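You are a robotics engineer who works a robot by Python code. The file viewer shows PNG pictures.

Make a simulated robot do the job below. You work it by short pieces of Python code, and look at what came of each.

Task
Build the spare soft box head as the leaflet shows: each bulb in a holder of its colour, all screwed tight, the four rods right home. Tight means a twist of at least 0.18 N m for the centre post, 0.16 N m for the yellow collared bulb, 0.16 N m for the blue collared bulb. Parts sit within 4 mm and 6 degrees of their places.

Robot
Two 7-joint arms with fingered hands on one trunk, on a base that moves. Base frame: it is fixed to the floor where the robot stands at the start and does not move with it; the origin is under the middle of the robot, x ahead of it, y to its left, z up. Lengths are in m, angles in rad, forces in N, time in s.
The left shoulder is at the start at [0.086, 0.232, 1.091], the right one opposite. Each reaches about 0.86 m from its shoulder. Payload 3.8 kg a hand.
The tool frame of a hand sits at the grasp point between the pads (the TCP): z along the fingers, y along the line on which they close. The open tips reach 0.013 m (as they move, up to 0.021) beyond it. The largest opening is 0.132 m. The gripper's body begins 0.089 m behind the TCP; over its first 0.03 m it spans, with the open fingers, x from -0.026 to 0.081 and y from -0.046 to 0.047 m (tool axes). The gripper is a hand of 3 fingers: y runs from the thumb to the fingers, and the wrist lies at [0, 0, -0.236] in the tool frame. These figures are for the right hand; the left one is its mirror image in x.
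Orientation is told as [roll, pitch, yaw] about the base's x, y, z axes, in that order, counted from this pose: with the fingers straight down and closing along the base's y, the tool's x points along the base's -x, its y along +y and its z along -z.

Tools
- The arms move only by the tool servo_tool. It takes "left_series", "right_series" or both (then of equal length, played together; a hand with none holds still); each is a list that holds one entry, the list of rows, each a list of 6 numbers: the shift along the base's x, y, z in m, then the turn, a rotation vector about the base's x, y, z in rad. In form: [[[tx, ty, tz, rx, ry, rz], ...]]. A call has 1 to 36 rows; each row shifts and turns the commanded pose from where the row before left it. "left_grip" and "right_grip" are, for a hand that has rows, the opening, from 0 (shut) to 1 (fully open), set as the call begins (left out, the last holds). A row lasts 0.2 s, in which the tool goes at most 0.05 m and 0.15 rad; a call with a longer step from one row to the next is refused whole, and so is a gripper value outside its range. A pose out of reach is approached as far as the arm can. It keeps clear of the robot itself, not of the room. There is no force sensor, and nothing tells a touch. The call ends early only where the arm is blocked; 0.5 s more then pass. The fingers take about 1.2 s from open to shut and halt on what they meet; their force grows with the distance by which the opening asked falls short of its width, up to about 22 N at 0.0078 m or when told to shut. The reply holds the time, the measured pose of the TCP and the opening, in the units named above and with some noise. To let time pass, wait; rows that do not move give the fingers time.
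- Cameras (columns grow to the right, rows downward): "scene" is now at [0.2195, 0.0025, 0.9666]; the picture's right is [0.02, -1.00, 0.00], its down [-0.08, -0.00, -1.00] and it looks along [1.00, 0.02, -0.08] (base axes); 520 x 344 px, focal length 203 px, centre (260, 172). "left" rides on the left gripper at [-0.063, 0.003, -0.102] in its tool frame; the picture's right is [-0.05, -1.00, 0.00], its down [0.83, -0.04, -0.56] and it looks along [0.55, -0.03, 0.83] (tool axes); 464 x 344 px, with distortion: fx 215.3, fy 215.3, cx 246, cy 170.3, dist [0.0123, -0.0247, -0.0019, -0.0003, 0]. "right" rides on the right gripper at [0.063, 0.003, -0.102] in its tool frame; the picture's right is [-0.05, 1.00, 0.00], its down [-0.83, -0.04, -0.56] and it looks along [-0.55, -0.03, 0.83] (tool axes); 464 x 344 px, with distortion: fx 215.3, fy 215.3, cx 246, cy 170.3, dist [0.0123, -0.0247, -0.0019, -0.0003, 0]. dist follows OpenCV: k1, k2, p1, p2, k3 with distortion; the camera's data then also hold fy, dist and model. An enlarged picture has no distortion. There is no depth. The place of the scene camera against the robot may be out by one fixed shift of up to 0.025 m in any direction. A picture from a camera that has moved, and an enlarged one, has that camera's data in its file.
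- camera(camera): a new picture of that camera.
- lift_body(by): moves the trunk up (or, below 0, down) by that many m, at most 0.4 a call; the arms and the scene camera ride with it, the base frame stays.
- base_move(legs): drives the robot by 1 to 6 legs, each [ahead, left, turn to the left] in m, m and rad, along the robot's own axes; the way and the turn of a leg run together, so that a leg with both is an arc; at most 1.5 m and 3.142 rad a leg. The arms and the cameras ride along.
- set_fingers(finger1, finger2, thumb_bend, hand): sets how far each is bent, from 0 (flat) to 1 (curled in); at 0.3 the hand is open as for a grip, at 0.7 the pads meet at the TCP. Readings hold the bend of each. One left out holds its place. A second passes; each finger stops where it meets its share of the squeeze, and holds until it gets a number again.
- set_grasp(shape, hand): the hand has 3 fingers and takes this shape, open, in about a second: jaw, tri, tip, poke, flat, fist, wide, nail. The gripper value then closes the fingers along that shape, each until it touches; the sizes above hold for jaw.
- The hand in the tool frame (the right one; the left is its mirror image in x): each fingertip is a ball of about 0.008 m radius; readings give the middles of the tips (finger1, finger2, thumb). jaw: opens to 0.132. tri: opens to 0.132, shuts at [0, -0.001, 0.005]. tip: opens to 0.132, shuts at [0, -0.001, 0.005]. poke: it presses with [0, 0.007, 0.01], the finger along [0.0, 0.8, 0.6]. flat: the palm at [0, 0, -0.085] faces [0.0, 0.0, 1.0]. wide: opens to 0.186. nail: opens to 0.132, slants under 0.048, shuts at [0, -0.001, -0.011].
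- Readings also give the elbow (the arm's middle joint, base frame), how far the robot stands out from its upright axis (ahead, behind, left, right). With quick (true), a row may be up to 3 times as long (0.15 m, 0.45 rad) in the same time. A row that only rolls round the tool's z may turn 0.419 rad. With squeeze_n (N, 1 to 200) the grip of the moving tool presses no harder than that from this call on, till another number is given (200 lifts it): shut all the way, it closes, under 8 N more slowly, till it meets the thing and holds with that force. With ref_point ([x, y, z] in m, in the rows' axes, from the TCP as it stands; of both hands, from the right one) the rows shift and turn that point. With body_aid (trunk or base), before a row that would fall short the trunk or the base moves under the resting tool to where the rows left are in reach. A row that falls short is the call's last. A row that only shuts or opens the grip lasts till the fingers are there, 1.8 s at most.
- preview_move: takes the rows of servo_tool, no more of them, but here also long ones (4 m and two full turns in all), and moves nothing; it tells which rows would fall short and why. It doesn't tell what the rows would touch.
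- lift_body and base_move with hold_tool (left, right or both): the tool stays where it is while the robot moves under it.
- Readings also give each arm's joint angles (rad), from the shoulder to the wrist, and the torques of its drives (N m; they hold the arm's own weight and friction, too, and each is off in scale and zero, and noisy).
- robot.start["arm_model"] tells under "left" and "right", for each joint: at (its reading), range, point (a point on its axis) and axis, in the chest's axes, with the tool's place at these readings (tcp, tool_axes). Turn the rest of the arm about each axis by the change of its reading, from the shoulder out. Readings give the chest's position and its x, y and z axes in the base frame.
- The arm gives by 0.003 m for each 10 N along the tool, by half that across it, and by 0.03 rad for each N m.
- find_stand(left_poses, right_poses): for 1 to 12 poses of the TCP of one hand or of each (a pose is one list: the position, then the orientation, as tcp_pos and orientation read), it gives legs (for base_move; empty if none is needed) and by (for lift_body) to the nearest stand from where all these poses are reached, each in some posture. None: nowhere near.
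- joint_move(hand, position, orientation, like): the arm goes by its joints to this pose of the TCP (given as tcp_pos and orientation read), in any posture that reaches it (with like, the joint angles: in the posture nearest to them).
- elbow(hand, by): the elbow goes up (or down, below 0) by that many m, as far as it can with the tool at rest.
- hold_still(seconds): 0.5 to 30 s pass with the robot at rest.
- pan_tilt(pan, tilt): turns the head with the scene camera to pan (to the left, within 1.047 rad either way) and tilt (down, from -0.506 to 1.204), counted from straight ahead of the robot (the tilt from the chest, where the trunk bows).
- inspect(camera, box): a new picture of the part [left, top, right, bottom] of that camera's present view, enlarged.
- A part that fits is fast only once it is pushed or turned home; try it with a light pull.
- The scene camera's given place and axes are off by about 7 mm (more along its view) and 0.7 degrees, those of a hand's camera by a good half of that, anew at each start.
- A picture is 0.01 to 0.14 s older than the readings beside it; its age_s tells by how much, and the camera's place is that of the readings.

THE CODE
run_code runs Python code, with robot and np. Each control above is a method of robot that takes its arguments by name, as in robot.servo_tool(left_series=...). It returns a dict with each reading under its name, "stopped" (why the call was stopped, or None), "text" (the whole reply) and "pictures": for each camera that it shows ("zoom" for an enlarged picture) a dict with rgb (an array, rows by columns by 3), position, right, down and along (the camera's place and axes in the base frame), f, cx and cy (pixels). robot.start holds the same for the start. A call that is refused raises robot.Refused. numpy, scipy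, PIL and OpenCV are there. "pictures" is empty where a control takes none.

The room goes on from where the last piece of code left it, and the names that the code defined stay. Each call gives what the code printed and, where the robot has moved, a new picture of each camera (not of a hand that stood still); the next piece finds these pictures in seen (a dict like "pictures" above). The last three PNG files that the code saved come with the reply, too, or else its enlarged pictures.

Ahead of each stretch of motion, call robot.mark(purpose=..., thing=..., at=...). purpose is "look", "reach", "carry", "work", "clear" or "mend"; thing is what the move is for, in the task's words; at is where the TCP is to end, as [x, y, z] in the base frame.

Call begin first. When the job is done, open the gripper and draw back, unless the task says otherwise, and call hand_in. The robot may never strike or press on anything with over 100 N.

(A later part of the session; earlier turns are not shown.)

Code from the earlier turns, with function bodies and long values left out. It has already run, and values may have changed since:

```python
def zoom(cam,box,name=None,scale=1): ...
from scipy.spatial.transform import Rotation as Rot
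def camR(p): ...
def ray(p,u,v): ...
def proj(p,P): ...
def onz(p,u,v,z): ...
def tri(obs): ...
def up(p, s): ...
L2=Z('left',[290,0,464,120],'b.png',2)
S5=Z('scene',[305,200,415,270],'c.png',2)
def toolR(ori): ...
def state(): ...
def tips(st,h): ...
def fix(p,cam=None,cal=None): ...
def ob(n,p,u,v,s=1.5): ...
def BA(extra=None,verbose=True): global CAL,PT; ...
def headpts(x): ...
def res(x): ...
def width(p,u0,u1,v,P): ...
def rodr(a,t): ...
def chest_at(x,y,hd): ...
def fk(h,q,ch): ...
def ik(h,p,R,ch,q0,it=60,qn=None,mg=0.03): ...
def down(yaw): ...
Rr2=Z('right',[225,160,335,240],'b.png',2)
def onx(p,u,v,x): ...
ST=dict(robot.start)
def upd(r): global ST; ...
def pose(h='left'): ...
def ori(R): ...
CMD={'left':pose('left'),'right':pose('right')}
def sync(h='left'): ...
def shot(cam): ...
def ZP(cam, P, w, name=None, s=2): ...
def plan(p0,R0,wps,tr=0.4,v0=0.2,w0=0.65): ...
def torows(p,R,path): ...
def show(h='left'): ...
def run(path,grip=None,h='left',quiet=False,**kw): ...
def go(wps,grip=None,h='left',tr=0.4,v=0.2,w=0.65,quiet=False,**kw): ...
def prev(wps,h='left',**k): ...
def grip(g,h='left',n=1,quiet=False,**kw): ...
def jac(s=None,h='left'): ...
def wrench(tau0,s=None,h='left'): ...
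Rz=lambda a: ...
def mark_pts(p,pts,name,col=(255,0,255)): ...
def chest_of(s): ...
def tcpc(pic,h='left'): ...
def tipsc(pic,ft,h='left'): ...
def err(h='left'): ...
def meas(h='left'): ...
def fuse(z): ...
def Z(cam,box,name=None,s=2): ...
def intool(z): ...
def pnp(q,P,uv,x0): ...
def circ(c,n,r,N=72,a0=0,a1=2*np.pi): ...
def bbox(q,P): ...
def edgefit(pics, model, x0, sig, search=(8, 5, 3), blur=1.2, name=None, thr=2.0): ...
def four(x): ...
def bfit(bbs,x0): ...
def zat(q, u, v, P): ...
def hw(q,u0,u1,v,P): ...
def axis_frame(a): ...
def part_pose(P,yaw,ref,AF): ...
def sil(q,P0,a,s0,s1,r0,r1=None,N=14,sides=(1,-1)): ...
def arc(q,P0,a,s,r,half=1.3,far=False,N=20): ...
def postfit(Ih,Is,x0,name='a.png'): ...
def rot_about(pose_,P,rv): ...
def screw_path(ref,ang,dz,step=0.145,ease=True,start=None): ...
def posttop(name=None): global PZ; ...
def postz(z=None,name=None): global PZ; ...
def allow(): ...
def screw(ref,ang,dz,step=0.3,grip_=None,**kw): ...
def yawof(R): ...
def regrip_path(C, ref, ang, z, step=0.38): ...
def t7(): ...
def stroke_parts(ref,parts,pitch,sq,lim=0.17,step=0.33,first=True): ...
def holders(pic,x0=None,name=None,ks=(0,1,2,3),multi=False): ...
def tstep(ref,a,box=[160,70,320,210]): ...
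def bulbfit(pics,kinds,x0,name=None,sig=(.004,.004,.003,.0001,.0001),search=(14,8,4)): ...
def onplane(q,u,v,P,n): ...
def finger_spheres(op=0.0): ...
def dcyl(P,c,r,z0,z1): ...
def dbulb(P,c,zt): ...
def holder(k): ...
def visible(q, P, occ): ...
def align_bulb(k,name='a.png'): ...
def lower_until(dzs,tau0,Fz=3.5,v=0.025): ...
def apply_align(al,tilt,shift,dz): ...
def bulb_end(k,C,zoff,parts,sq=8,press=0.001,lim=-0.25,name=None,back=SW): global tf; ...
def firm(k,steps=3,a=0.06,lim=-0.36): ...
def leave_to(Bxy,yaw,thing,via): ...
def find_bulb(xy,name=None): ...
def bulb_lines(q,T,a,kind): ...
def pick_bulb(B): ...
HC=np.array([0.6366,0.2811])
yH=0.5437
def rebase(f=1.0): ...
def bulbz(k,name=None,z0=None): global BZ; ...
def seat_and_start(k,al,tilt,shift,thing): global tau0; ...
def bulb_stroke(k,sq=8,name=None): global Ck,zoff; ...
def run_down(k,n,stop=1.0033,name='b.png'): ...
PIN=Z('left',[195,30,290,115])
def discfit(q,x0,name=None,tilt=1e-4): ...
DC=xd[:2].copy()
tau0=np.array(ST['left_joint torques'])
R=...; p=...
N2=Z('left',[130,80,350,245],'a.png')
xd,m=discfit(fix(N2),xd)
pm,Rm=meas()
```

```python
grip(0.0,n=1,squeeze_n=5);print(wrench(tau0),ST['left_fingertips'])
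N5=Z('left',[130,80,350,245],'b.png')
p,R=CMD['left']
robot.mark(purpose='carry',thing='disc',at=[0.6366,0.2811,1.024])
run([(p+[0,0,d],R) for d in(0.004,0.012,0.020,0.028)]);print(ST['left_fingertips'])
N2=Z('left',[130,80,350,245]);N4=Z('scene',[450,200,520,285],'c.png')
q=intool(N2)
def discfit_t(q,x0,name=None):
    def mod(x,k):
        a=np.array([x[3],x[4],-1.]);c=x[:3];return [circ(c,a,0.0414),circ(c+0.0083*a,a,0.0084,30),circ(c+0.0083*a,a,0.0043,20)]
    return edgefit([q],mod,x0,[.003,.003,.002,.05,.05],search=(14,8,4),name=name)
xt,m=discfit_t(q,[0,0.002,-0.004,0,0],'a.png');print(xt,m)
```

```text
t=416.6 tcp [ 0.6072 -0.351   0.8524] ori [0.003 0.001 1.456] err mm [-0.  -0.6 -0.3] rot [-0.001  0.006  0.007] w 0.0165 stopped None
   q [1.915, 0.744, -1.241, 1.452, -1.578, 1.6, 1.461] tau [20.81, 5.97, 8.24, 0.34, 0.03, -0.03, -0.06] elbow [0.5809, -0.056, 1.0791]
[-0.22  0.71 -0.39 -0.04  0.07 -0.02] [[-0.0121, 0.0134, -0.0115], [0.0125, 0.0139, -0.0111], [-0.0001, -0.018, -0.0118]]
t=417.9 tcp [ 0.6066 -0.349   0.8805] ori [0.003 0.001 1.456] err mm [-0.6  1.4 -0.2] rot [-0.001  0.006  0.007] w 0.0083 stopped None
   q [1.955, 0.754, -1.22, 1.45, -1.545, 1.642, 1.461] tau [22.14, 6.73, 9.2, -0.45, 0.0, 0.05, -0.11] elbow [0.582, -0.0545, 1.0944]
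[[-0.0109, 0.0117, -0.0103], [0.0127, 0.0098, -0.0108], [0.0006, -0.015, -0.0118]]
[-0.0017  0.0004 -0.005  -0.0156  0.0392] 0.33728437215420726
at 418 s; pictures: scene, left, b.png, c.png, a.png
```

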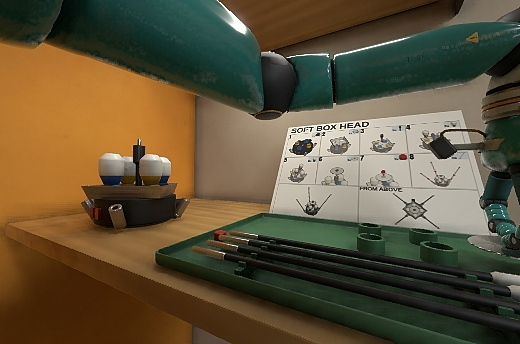

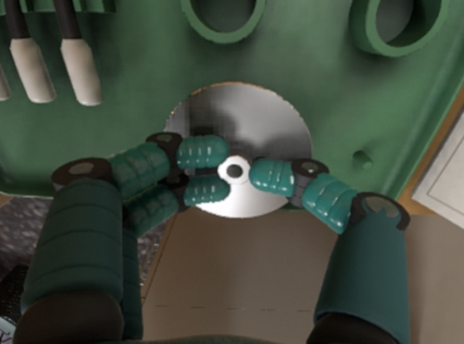

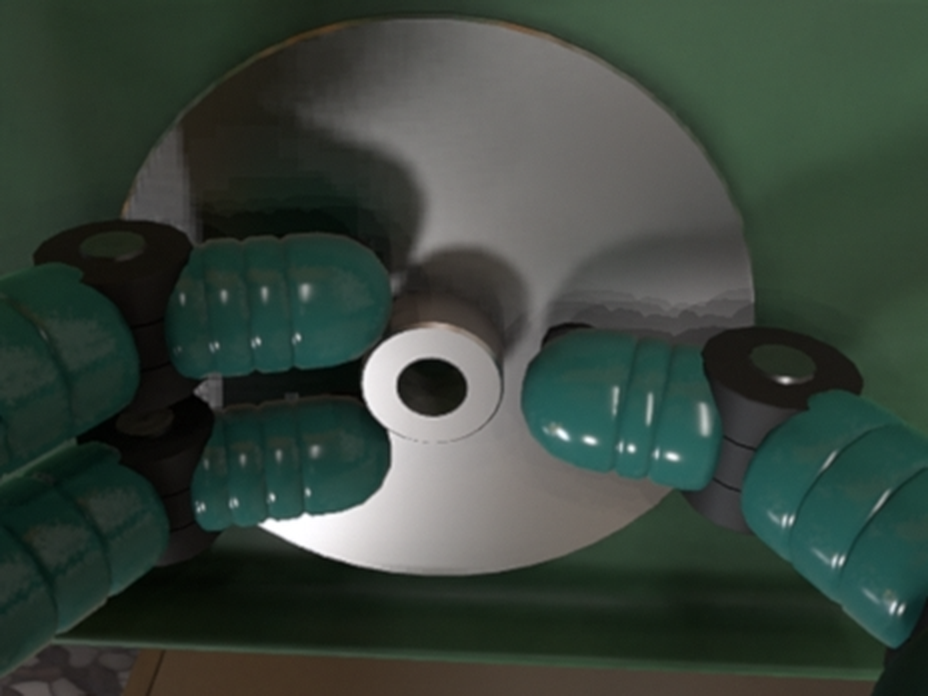

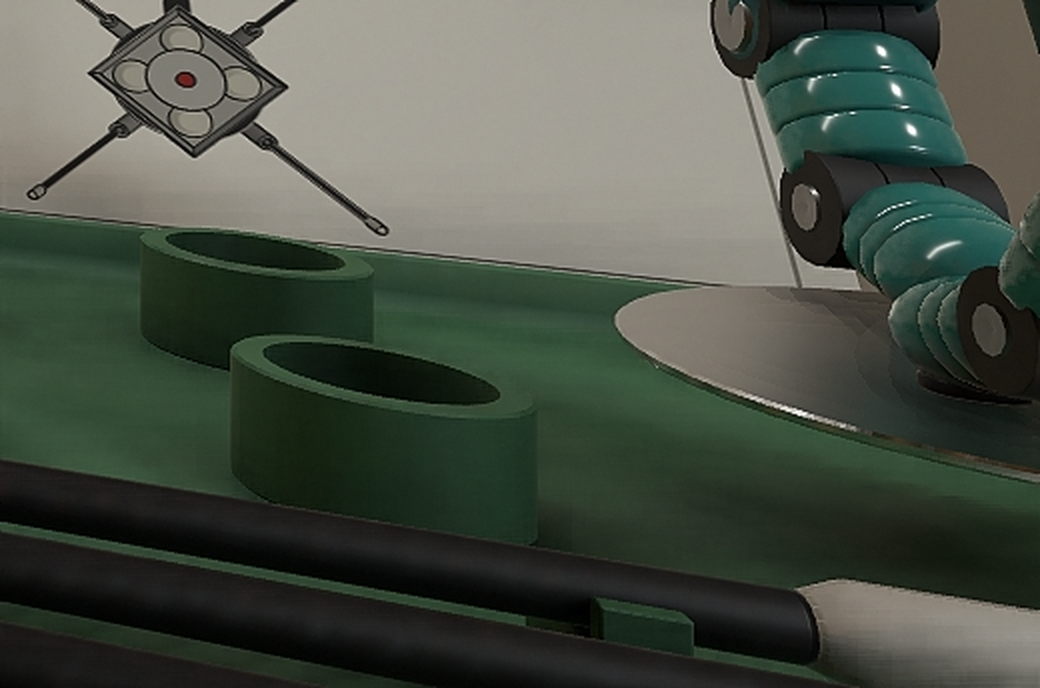

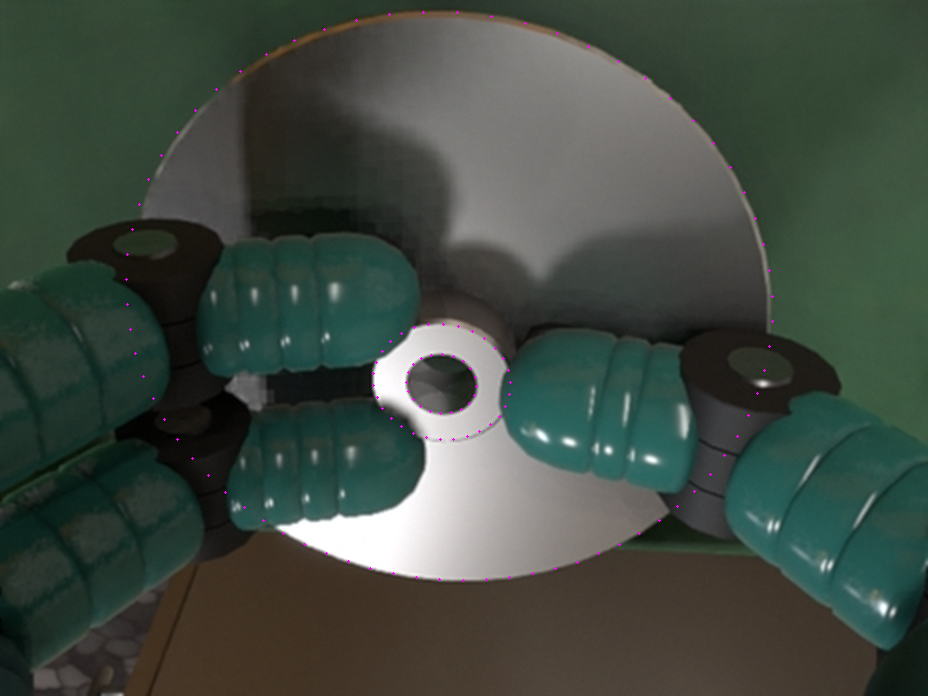

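```python
pin=fix(PIN)
xpn,m=edgefit([pin],lambda x,k:[circ([x[0],x[1],1.0418],[0,0,1],0.0029,30),circ([x[0],x[1],1.026],[0,0,1],0.0122,48)],HC,[.003,.003],search=(14,8,4));print('pin',xpn,m)
AFd=axis_frame(np.array([-xt[3],-xt[4],1.])*[0.8,0.8,1]);rd=xt[:3]+[0,0,0.002]
pg,Rg=part_pose(np.r_[HC,1.047],np.radians(140),rd,AFd)
p,R=CMD['left']
go([(p+[0,0.01,0.05],R,0.12),((0.61,-0.1,1.02),down(np.radians(105))),(pg+[-0.005,-0.14,0.016],Rg),(pg+[0,-0.01,0.014],Rg,0.15),(pg,Rg,0.05)],v=0.2)
O1=Z('left',[70,20,410,270],'a.png');O2=ZP('scene',np.r_[HC,1.04],70,'b.png');print(ST['left_fingertips'])
```

```text
pin [0.6367 0.2811] 0.6647219467686745
t=423.1 tcp [0.6366 0.2808 1.041 ] ori [ 0.036 -0.012  2.451] err mm [-1.5  0.5 -3. ] rot [-0.004  0.003  0.008] w 0.0078 stopped None
   q [1.724, 2.229, -1.148, 1.426, -1.203, 1.843, 1.044] tau [2.41, 7.48, 8.35, -1.86, -0.04, 0.01, -0.04] elbow [0.3564, 0.3028, 1.1954]
[[-0.0121, 0.0113, -0.0107], [0.0127, 0.0098, -0.0108], [0.0006, -0.015, -0.0118]]
at 423 s; pictures: scene, left, a.png, b.png
```

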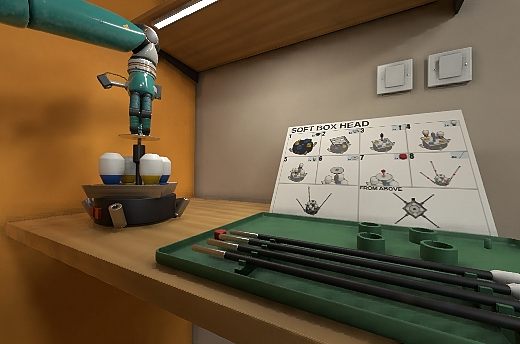

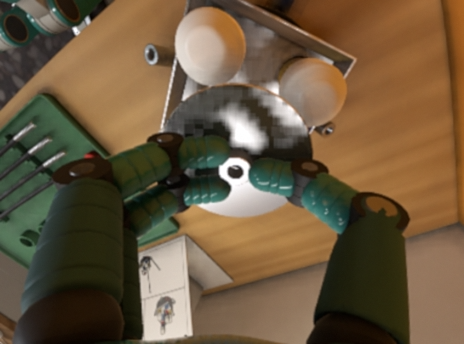

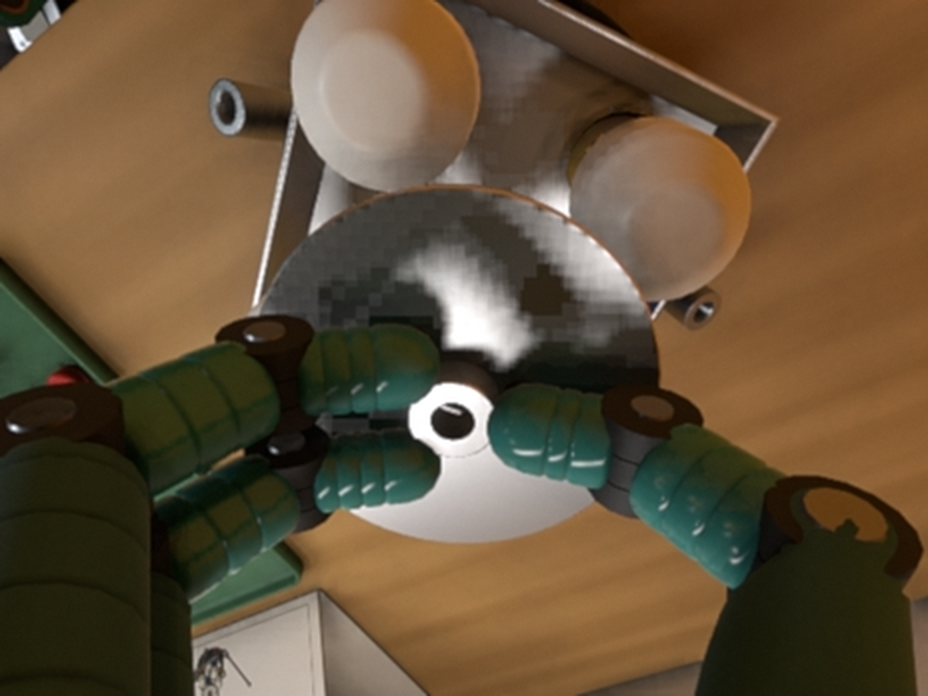

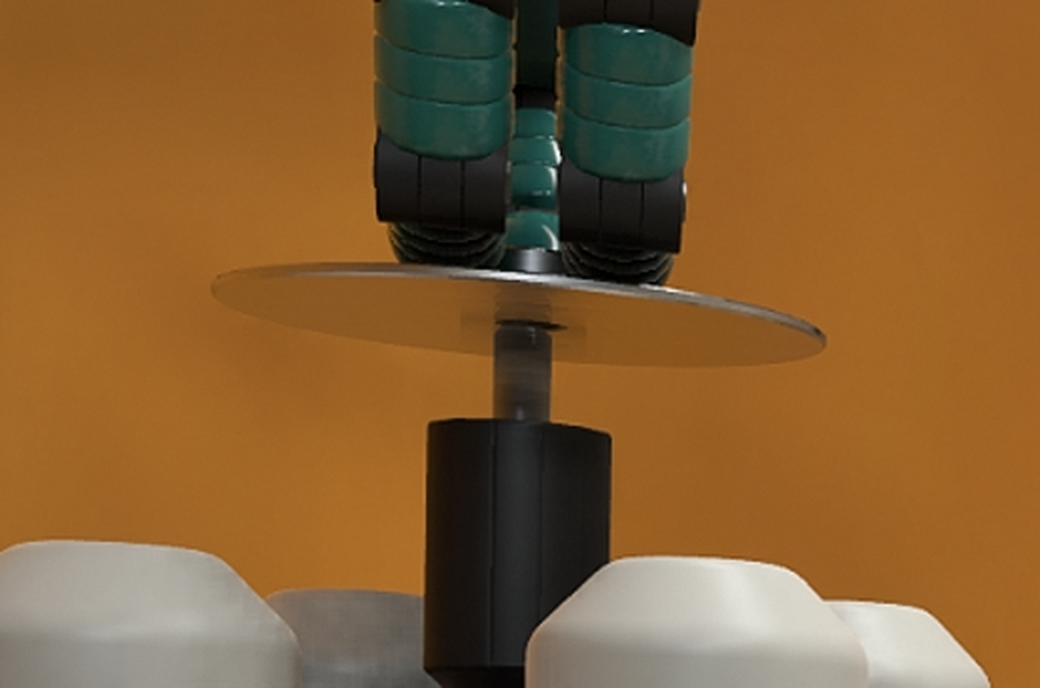

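```python
O3=Z('left',[150,70,330,225]);O4=Z('left',[205,145,265,195],'b.png');o3=fix(O3);o2=fix(O2);pm,Rm=meas()
c0=pm+Rm@xt[:3]
def mod(x,k):
    a=np.array([x[3],x[4],1.]);c=x[:3]
    if k==0:return [arc(o3,c,a,-0.0005,0.0414,1.15,N=40),arc(o3,c,a,0,0.0414,0.75,far=True,N=30),circ(c+0.0083*a,a,0.0043,30)]
    c=c+[x[5]*lat[0],x[5]*lat[1],x[6]]
    return [arc(o2,c,a,-0.002,0.0414,1.5,far=True,N=40),arc(o2,c,a,-0.0002,0.0412,1.5,N=40)]
v=(np.r_[HC,1]-o2['position'])*[1,1,0];v/=np.linalg.norm(v);lat=np.array([v[1],-v[0],0])
xD,m=edgefit([o3,o2],mod,np.r_[c0,0,0,0,0],[.003,.003,.003,.03,.03,.001,.001],search=(16,8,4),name='a.png');print(xD,m)
xs,m=edgefit([o2],lambda x,k:sil(o2,np.r_[HC,x[1]]+lat*x[0],[0,0,1],0.116,0.127,0.0036,N=10)+sil(o2,np.r_[HC,x[1]]+lat*x[0],[0,0,1],0.1,0.112,0.0123,N=8)+[arc(o2,np.r_[HC,x[1]]+lat*x[0],[0,0,1],0.114,0.0123,1.2)],[0,0.9118],[.002,.002],search=(10,5,3));print('post in scene',xs,m)
O5=Z('left',[150,0,370,150]);o5=fix(O5)
def bmod(x,k):
    return [circ(np.r_[x[:2]+0.055*np.array([np.cos(x[2]+np.pi/4+j*np.pi/2),np.sin(x[2]+np.pi/4+j*np.pi/2)]),1.0032-0.0122],[0,0,1],0.0223,48) for j in (0,1)]
xb_,m=edgefit([o5],bmod,np.r_[HC,yH],[.003,.003,.002],search=(10,5,3),name='c.png');print('head in hand cam',xb_,m)
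hole=xD[:3]-0.002*np.array([xD[3],xD[4],1])
print('hand offset',(xb_[:2]-hole[:2])*1e3,'lat',(np.r_[xb_[:2]-hole[:2],0]@lat)*1e3,'radial',(np.r_[xb_[:2]-hole[:2],0]@v)*1e3,'scene lat',((np.r_[HC,0]-hole)@lat+xs[0]-xD[5])*1e3,'gap',(hole[2]+xD[6]-xs[1]-0.13)*1e3,lat,v)
```

```text
[ 0.637   0.2804  1.0451  0.0027 -0.0067  0.0003  0.0001] 0.3800286165673474
post in scene [-0.      0.9125] 0.2431163120772475
head in hand cam [0.6363 0.2817 0.5381] 0.18483644659338022
hand offset [-0.6188  1.3433] lat -1.323926127418543 radial 0.6592176484478897 scene lat -1.1033490542023905 gap 0.6746793236682702 [ 0.7794 -0.6266  0.    ] [0.6266 0.7794 0.    ]
at 423 s; pictures: b.png, a.png, c.png
```

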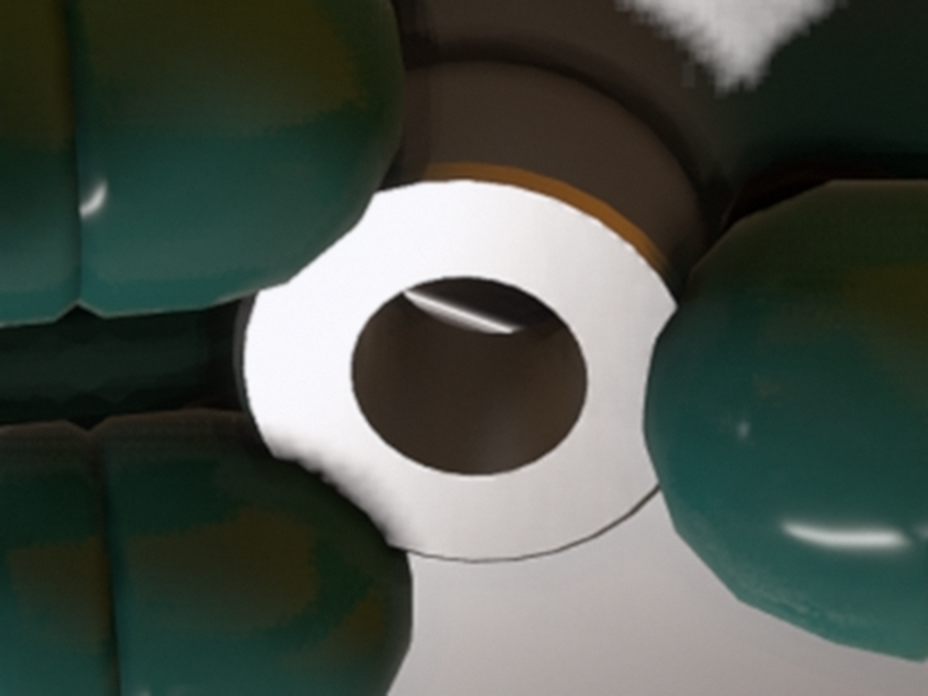

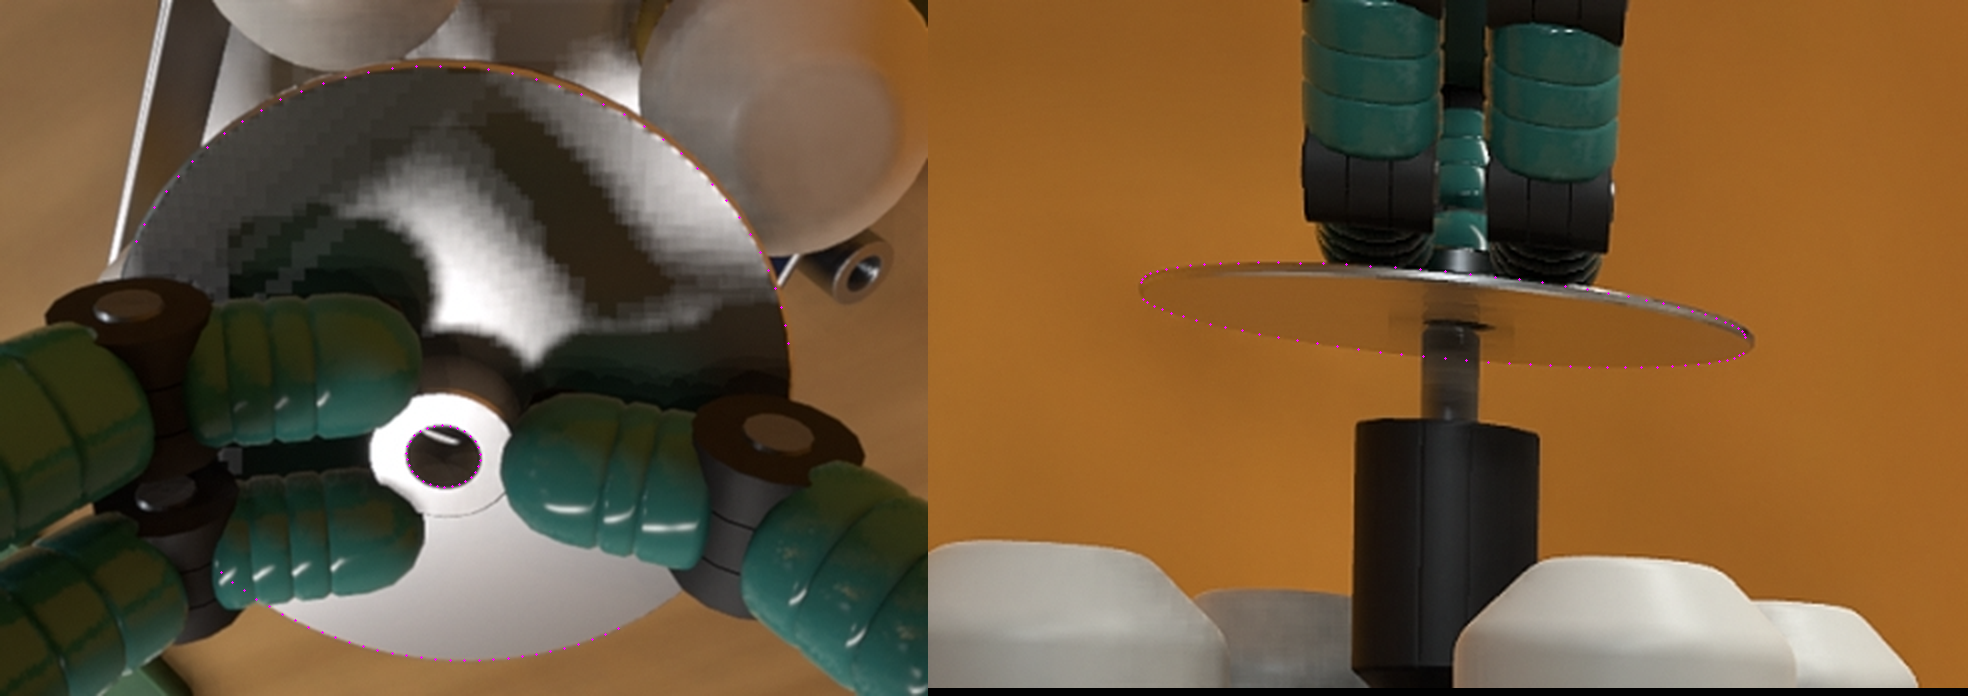

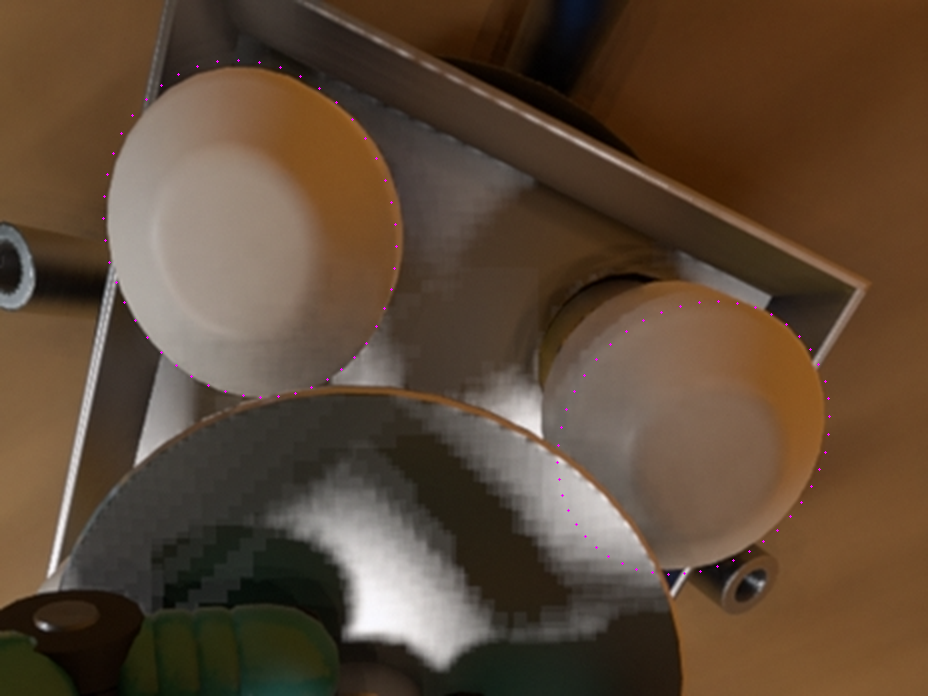

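```python
tau0=np.array(ST['left_joint torques'])
p,R=CMD['left'];p=p-0.0012*lat+0.0007*v
run([(p,R),(p,R),(p-[0,0,0.002],R),(p-[0,0,0.004],R)]);print(wrench(tau0),ST['left_fingertips'])
O4=Z('left',[205,145,265,195],'a.png');O2=ZP('scene',np.r_[HC,1.04],70,'b.png')
```

```text
t=424.7 tcp [0.6364 0.281  1.0392] ori [ 0.036 -0.012  2.451] err mm [-1.2 -0.6 -0.8] rot [-0.004  0.003  0.008] w 0.0078 stopped None
   q [1.721, 2.232, -1.159, 1.429, -1.199, 1.831, 1.04] tau [1.97, 6.39, 8.78, -1.72, 0.12, -0.46, -0.03] elbow [0.3556, 0.3036, 1.1989]
[ 2.11 -1.23 -0.47  0.05  0.06  0.01] [[-0.0121, 0.0113, -0.0107], [0.0127, 0.0098, -0.0108], [0.0006, -0.015, -0.0118]]
at 425 s; pictures: scene, left, a.png, b.png
```

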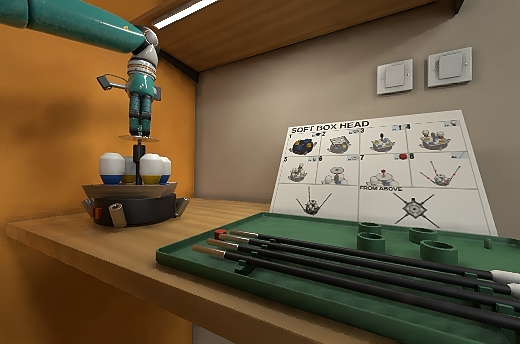

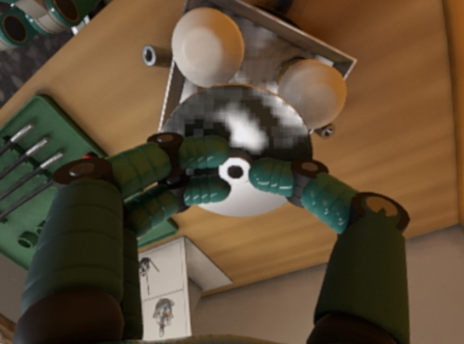

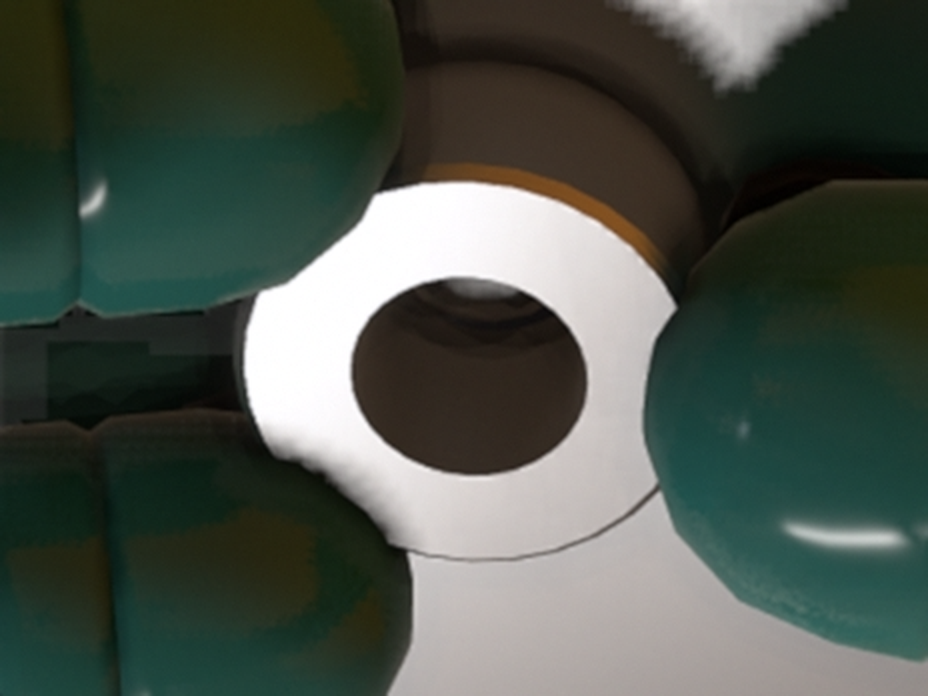

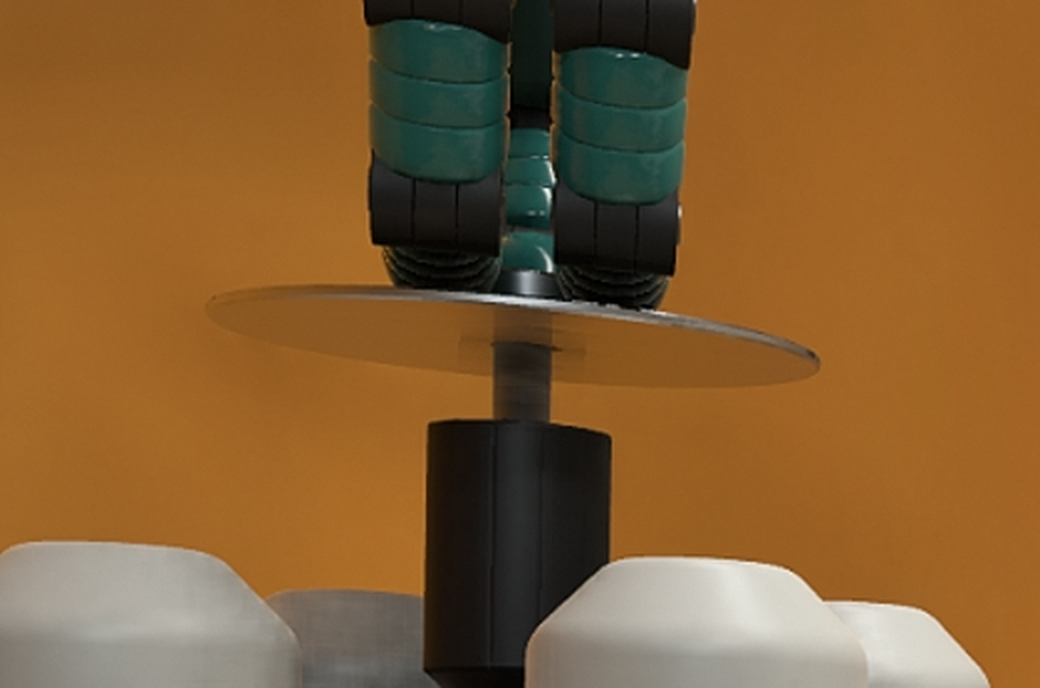

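```python
p,R=CMD['left']
go([(p-[0,0,0.0125]-0.0003*lat,R)],v=0.025);print(wrench(tau0),ST['left_fingertips'])
O4=Z('left',[205,145,265,195],'a.png');O2=ZP('scene',np.r_[HC,1.04],70,'b.png')
```

```text
t=425.9 tcp [0.6372 0.2815 1.0275] ori [ 0.036 -0.012  2.451] err mm [-0.1 -0.3  0. ] rot [-0.004  0.003  0.008] w 0.0085 stopped None
   q [1.712, 2.243, -1.194, 1.45, -1.187, 1.787, 1.037] tau [1.87, 5.79, 8.33, -2.64, -0.04, -0.81, -0.1] elbow [0.3554, 0.2995, 1.1988]
[ 4.34  0.61 -1.78 -0.25  0.21 -0.05] [[-0.0121, 0.0113, -0.0107], [0.0127, 0.0098, -0.0108], [0.0006, -0.015, -0.0118]]
at 426 s; pictures: scene, left, a.png, b.png
```

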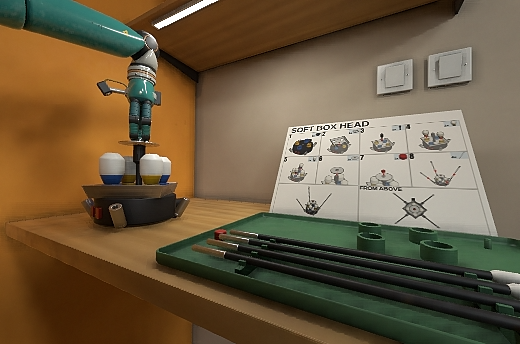

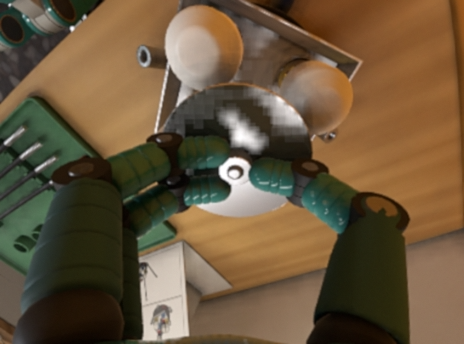

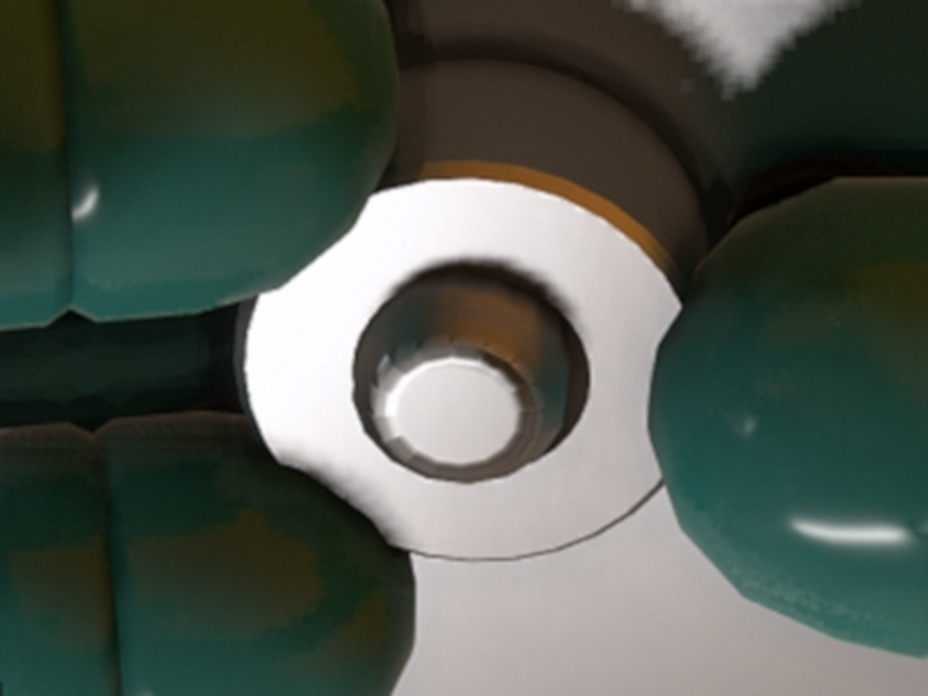

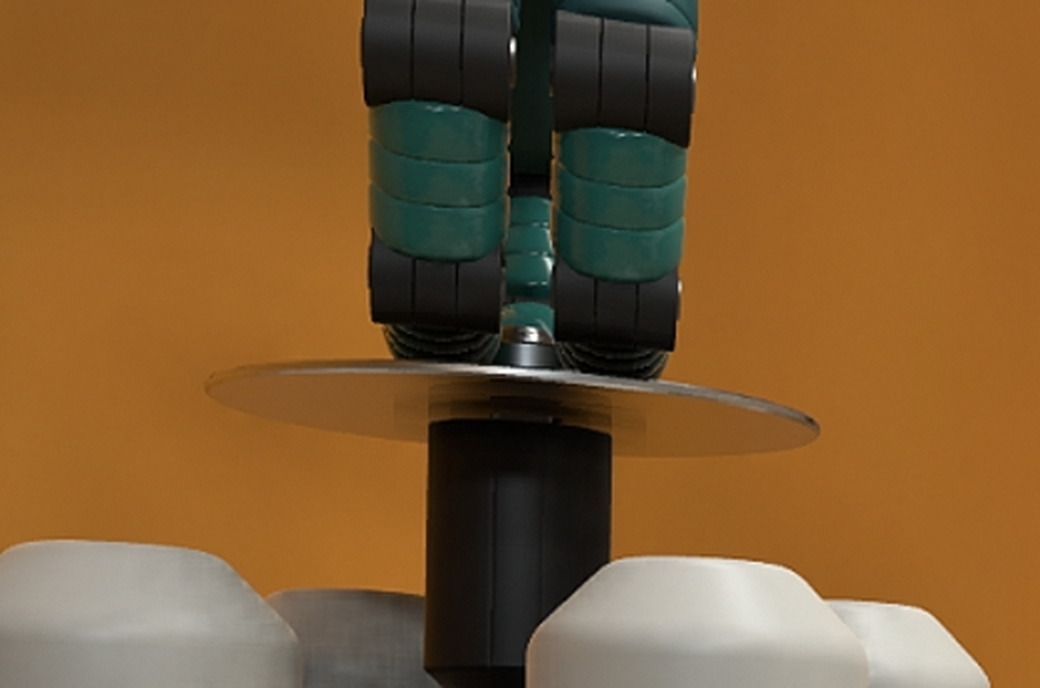

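```python
p,R=CMD['left']
go([(p-[0,0,0.003]-0.0007*v,R)],v=0.015,tr=0.2);print(wrench(tau0))
O2=ZP('scene',np.r_[HC,1.04],70,'a.png')
p,R=CMD['left']
robot.mark(purpose='clear',thing='disc',at=[float(p[0]),float(p[1]),1.06])
run([(p,R),(p+[0,0,0.001],R)],grip=0.22,quiet=True);print(ST['left_fingertips'])
go([(p+[0,0,0.03],R)],v=0.1,quiet=True)
O2=ZP('scene',np.r_[HC,1.035],70,'b.png');O4=Z('left',[150,70,330,225],'c.png')
```

```text
t=426.6 tcp [0.6352 0.2808 1.0259] ori [ 0.035 -0.01   2.452] err mm [-1.7 -0.5  1.4] rot [-0.004  0.     0.009] w 0.0079 stopped None
   q [1.712, 2.246, -1.199, 1.457, -1.185, 1.778, 1.037] tau [0.91, 6.22, 7.21, -1.89, 0.07, -0.05, -0.08] elbow [0.3545, 0.3054, 1.1972]
[ 0.71  0.23 -4.34 -0.18  0.15 -0.04]
[[-0.0117, 0.0219, -0.0111], [0.012, 0.025, -0.0107], [-0.0011, -0.0245, -0.0124]]
at 429 s; pictures: scene, left, a.png, b.png, c.png
```

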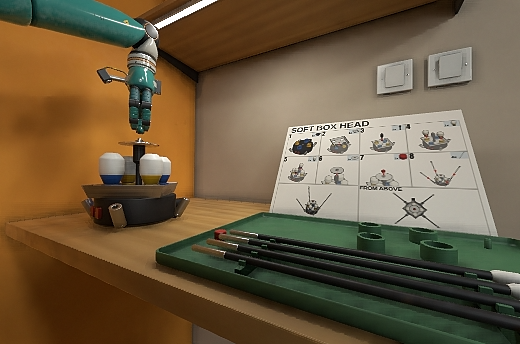

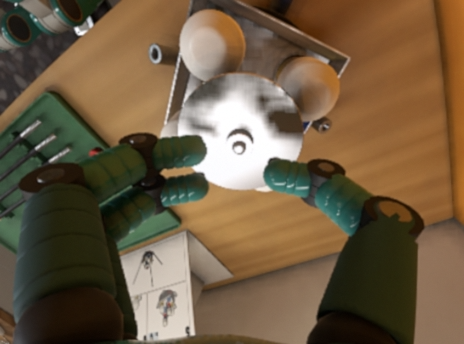

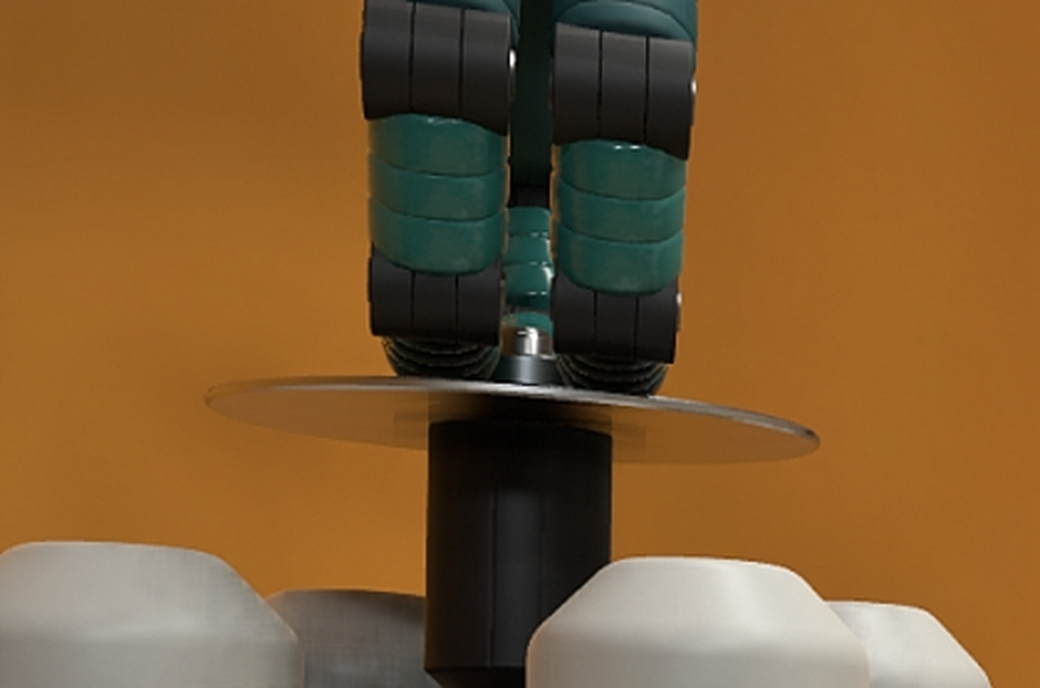

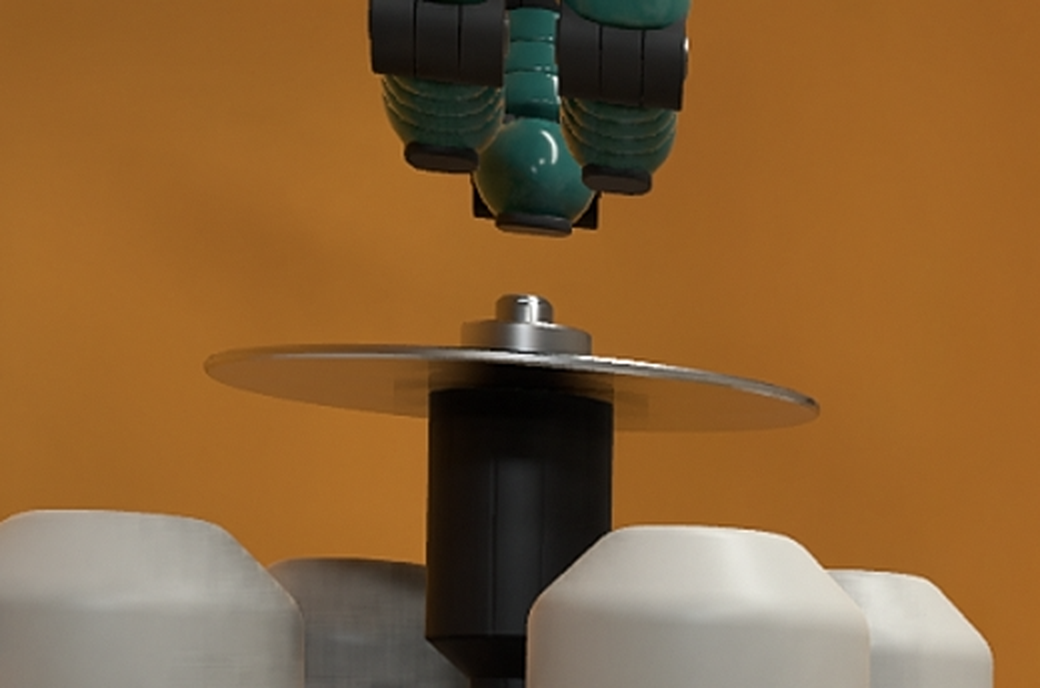

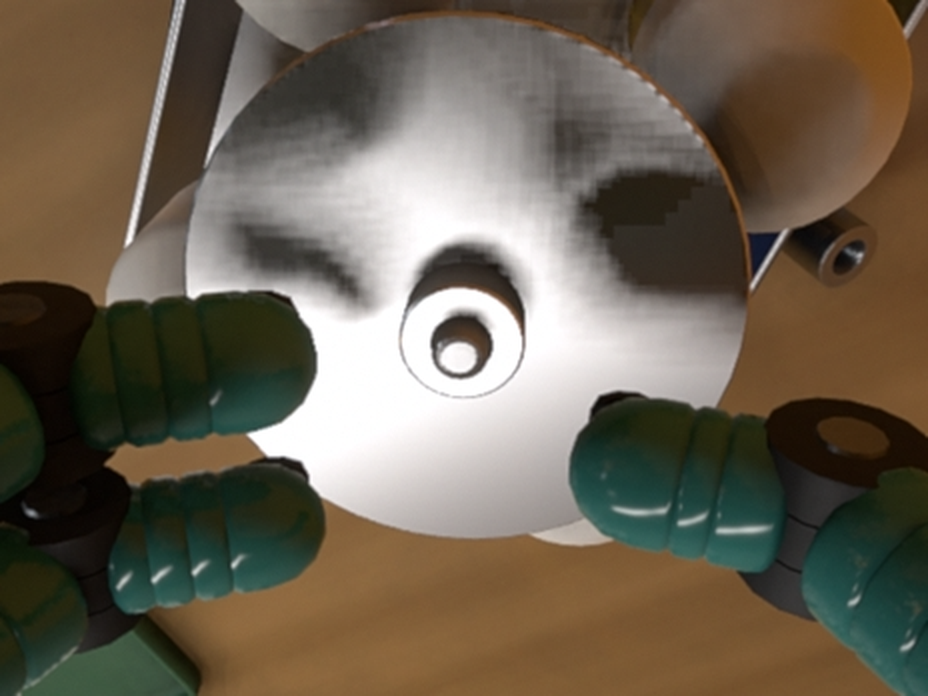

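```python
Rr2['cam']='right';a2=fix(Rr2);l2=fix(L2);Tr=Rz(np.radians(7.3));CP=PT['cap']
for n,q,u,v,z in [('rim in',a2,812,90,0.868),('rim out',a2,823,90,0.868),('rim in L',l2,222,70,0.868),('rim out L',l2,208,70,0.868),('rod4 tip',a2,664,91,0.8705),('rod3 tip',a2,686,10,0.8705)]:
    print(n,Tr@(onz(q,u,v,z)-CP))
s5=fix(S5);print('cap z',zat(s5,279,303,CP),zat(s5,279,380,CP),hw(s5,219,339,340,CP))
P1=ZP('scene',CP,40,'a.png');P2=ZP('left',CP,70,'b.png')
```

```text
rim in [-0.0041  0.0203  0.0008]
rim out [-0.0043  0.0233  0.0008]
rim in L [-0.0051  0.0237  0.0008]
rim out L [-0.0059  0.0277  0.0008]
rod4 tip [-0.0024 -0.021   0.0033]
rod3 tip [-0.0283 -0.0208  0.0033]
cap z 0.8670315178791392 0.8534756949491843 0.01988790340391945
at 429 s; pictures: a.png, b.png
```

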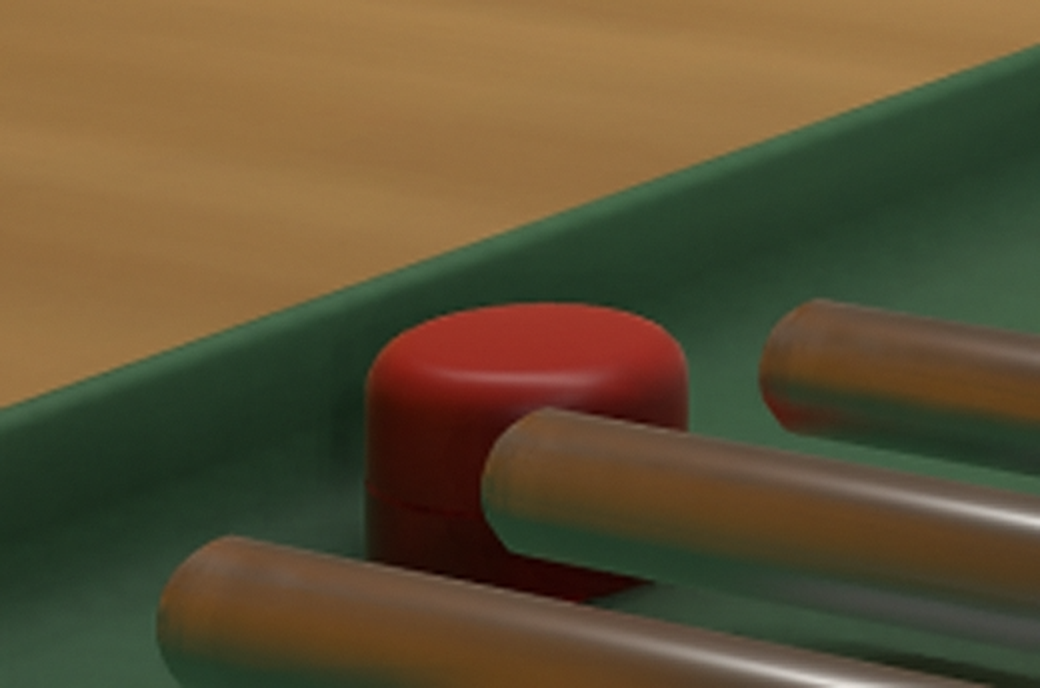

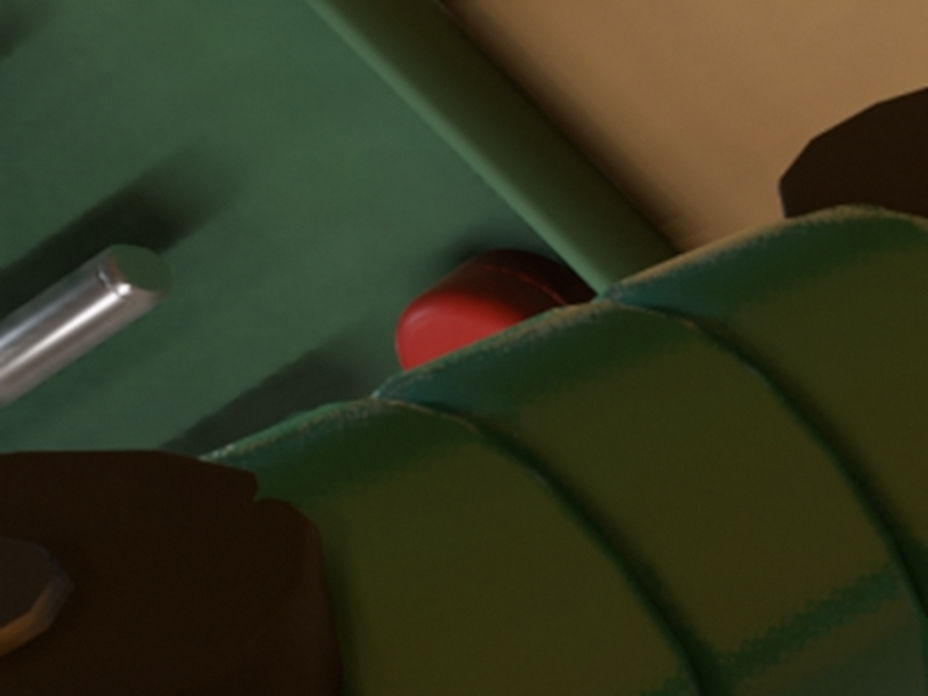

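```python
robot.mark(purpose='reach',thing='red cap',at=[0.5766,0.022,0.868])
upd(robot.set_grasp(shape='jaw',hand='left'));rebase(0.7)
p,R=CMD['left'];yC=np.radians(-112)
wp=[(p+[0,-0.01,0.008],down(np.radians(140))),((0.62,0.19,1.062),down(np.radians(60))),((0.595,0.09,1.02),down(np.radians(-30))),((CP[0],CP[1]+0.008,0.93),down(yC+0.05)),((CP[0],CP[1],0.90),down(yC),0.1)]
prev(wp)
def go_fast(wp,**k):
    # rolls about the tool's own axis may be quicker
    try:return go(wp,w=1.4,**k)
    except robot.Refused as e:
        print('refused:',e);return go(wp,w=0.7,**k)
go_fast(wp,grip=0.26,v=0.18)
Q1=Z('left',[160,70,320,200],'a.png');Q2=ZP('scene',CP+[0,0,0.02],90,'b.png');print(ST['left_fingertips'])
```

```text
every row is in reach
left fingertips at the last pose, as now bent (base frame): [[0.635, -0.015, 0.894], [0.644, 0.007, 0.894], [0.508, 0.048, 0.895]]
refused: row 2 steps farther than a row can; nothing moved
t=437.7 tcp [0.5757 0.0216 0.8995] ori [ 0.002  0.005 -1.943] err mm [-0.9 -0.3 -0.5] rot [ 0.004 -0.004  0.012] w 0.0343 stopped None
   q [1.684, 1.995, -1.18, 2.262, -1.302, 1.415, -2.37] tau [6.22, 7.57, 7.38, -1.84, -0.08, -0.18, -0.03] elbow [0.4276, 0.2752, 1.1725]
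[[-0.0121, 0.025, 0.0047], [0.0111, 0.0233, 0.0058], [-0.0003, -0.0263, 0.004]]
at 438 s; pictures: scene, left, a.png, b.png
```

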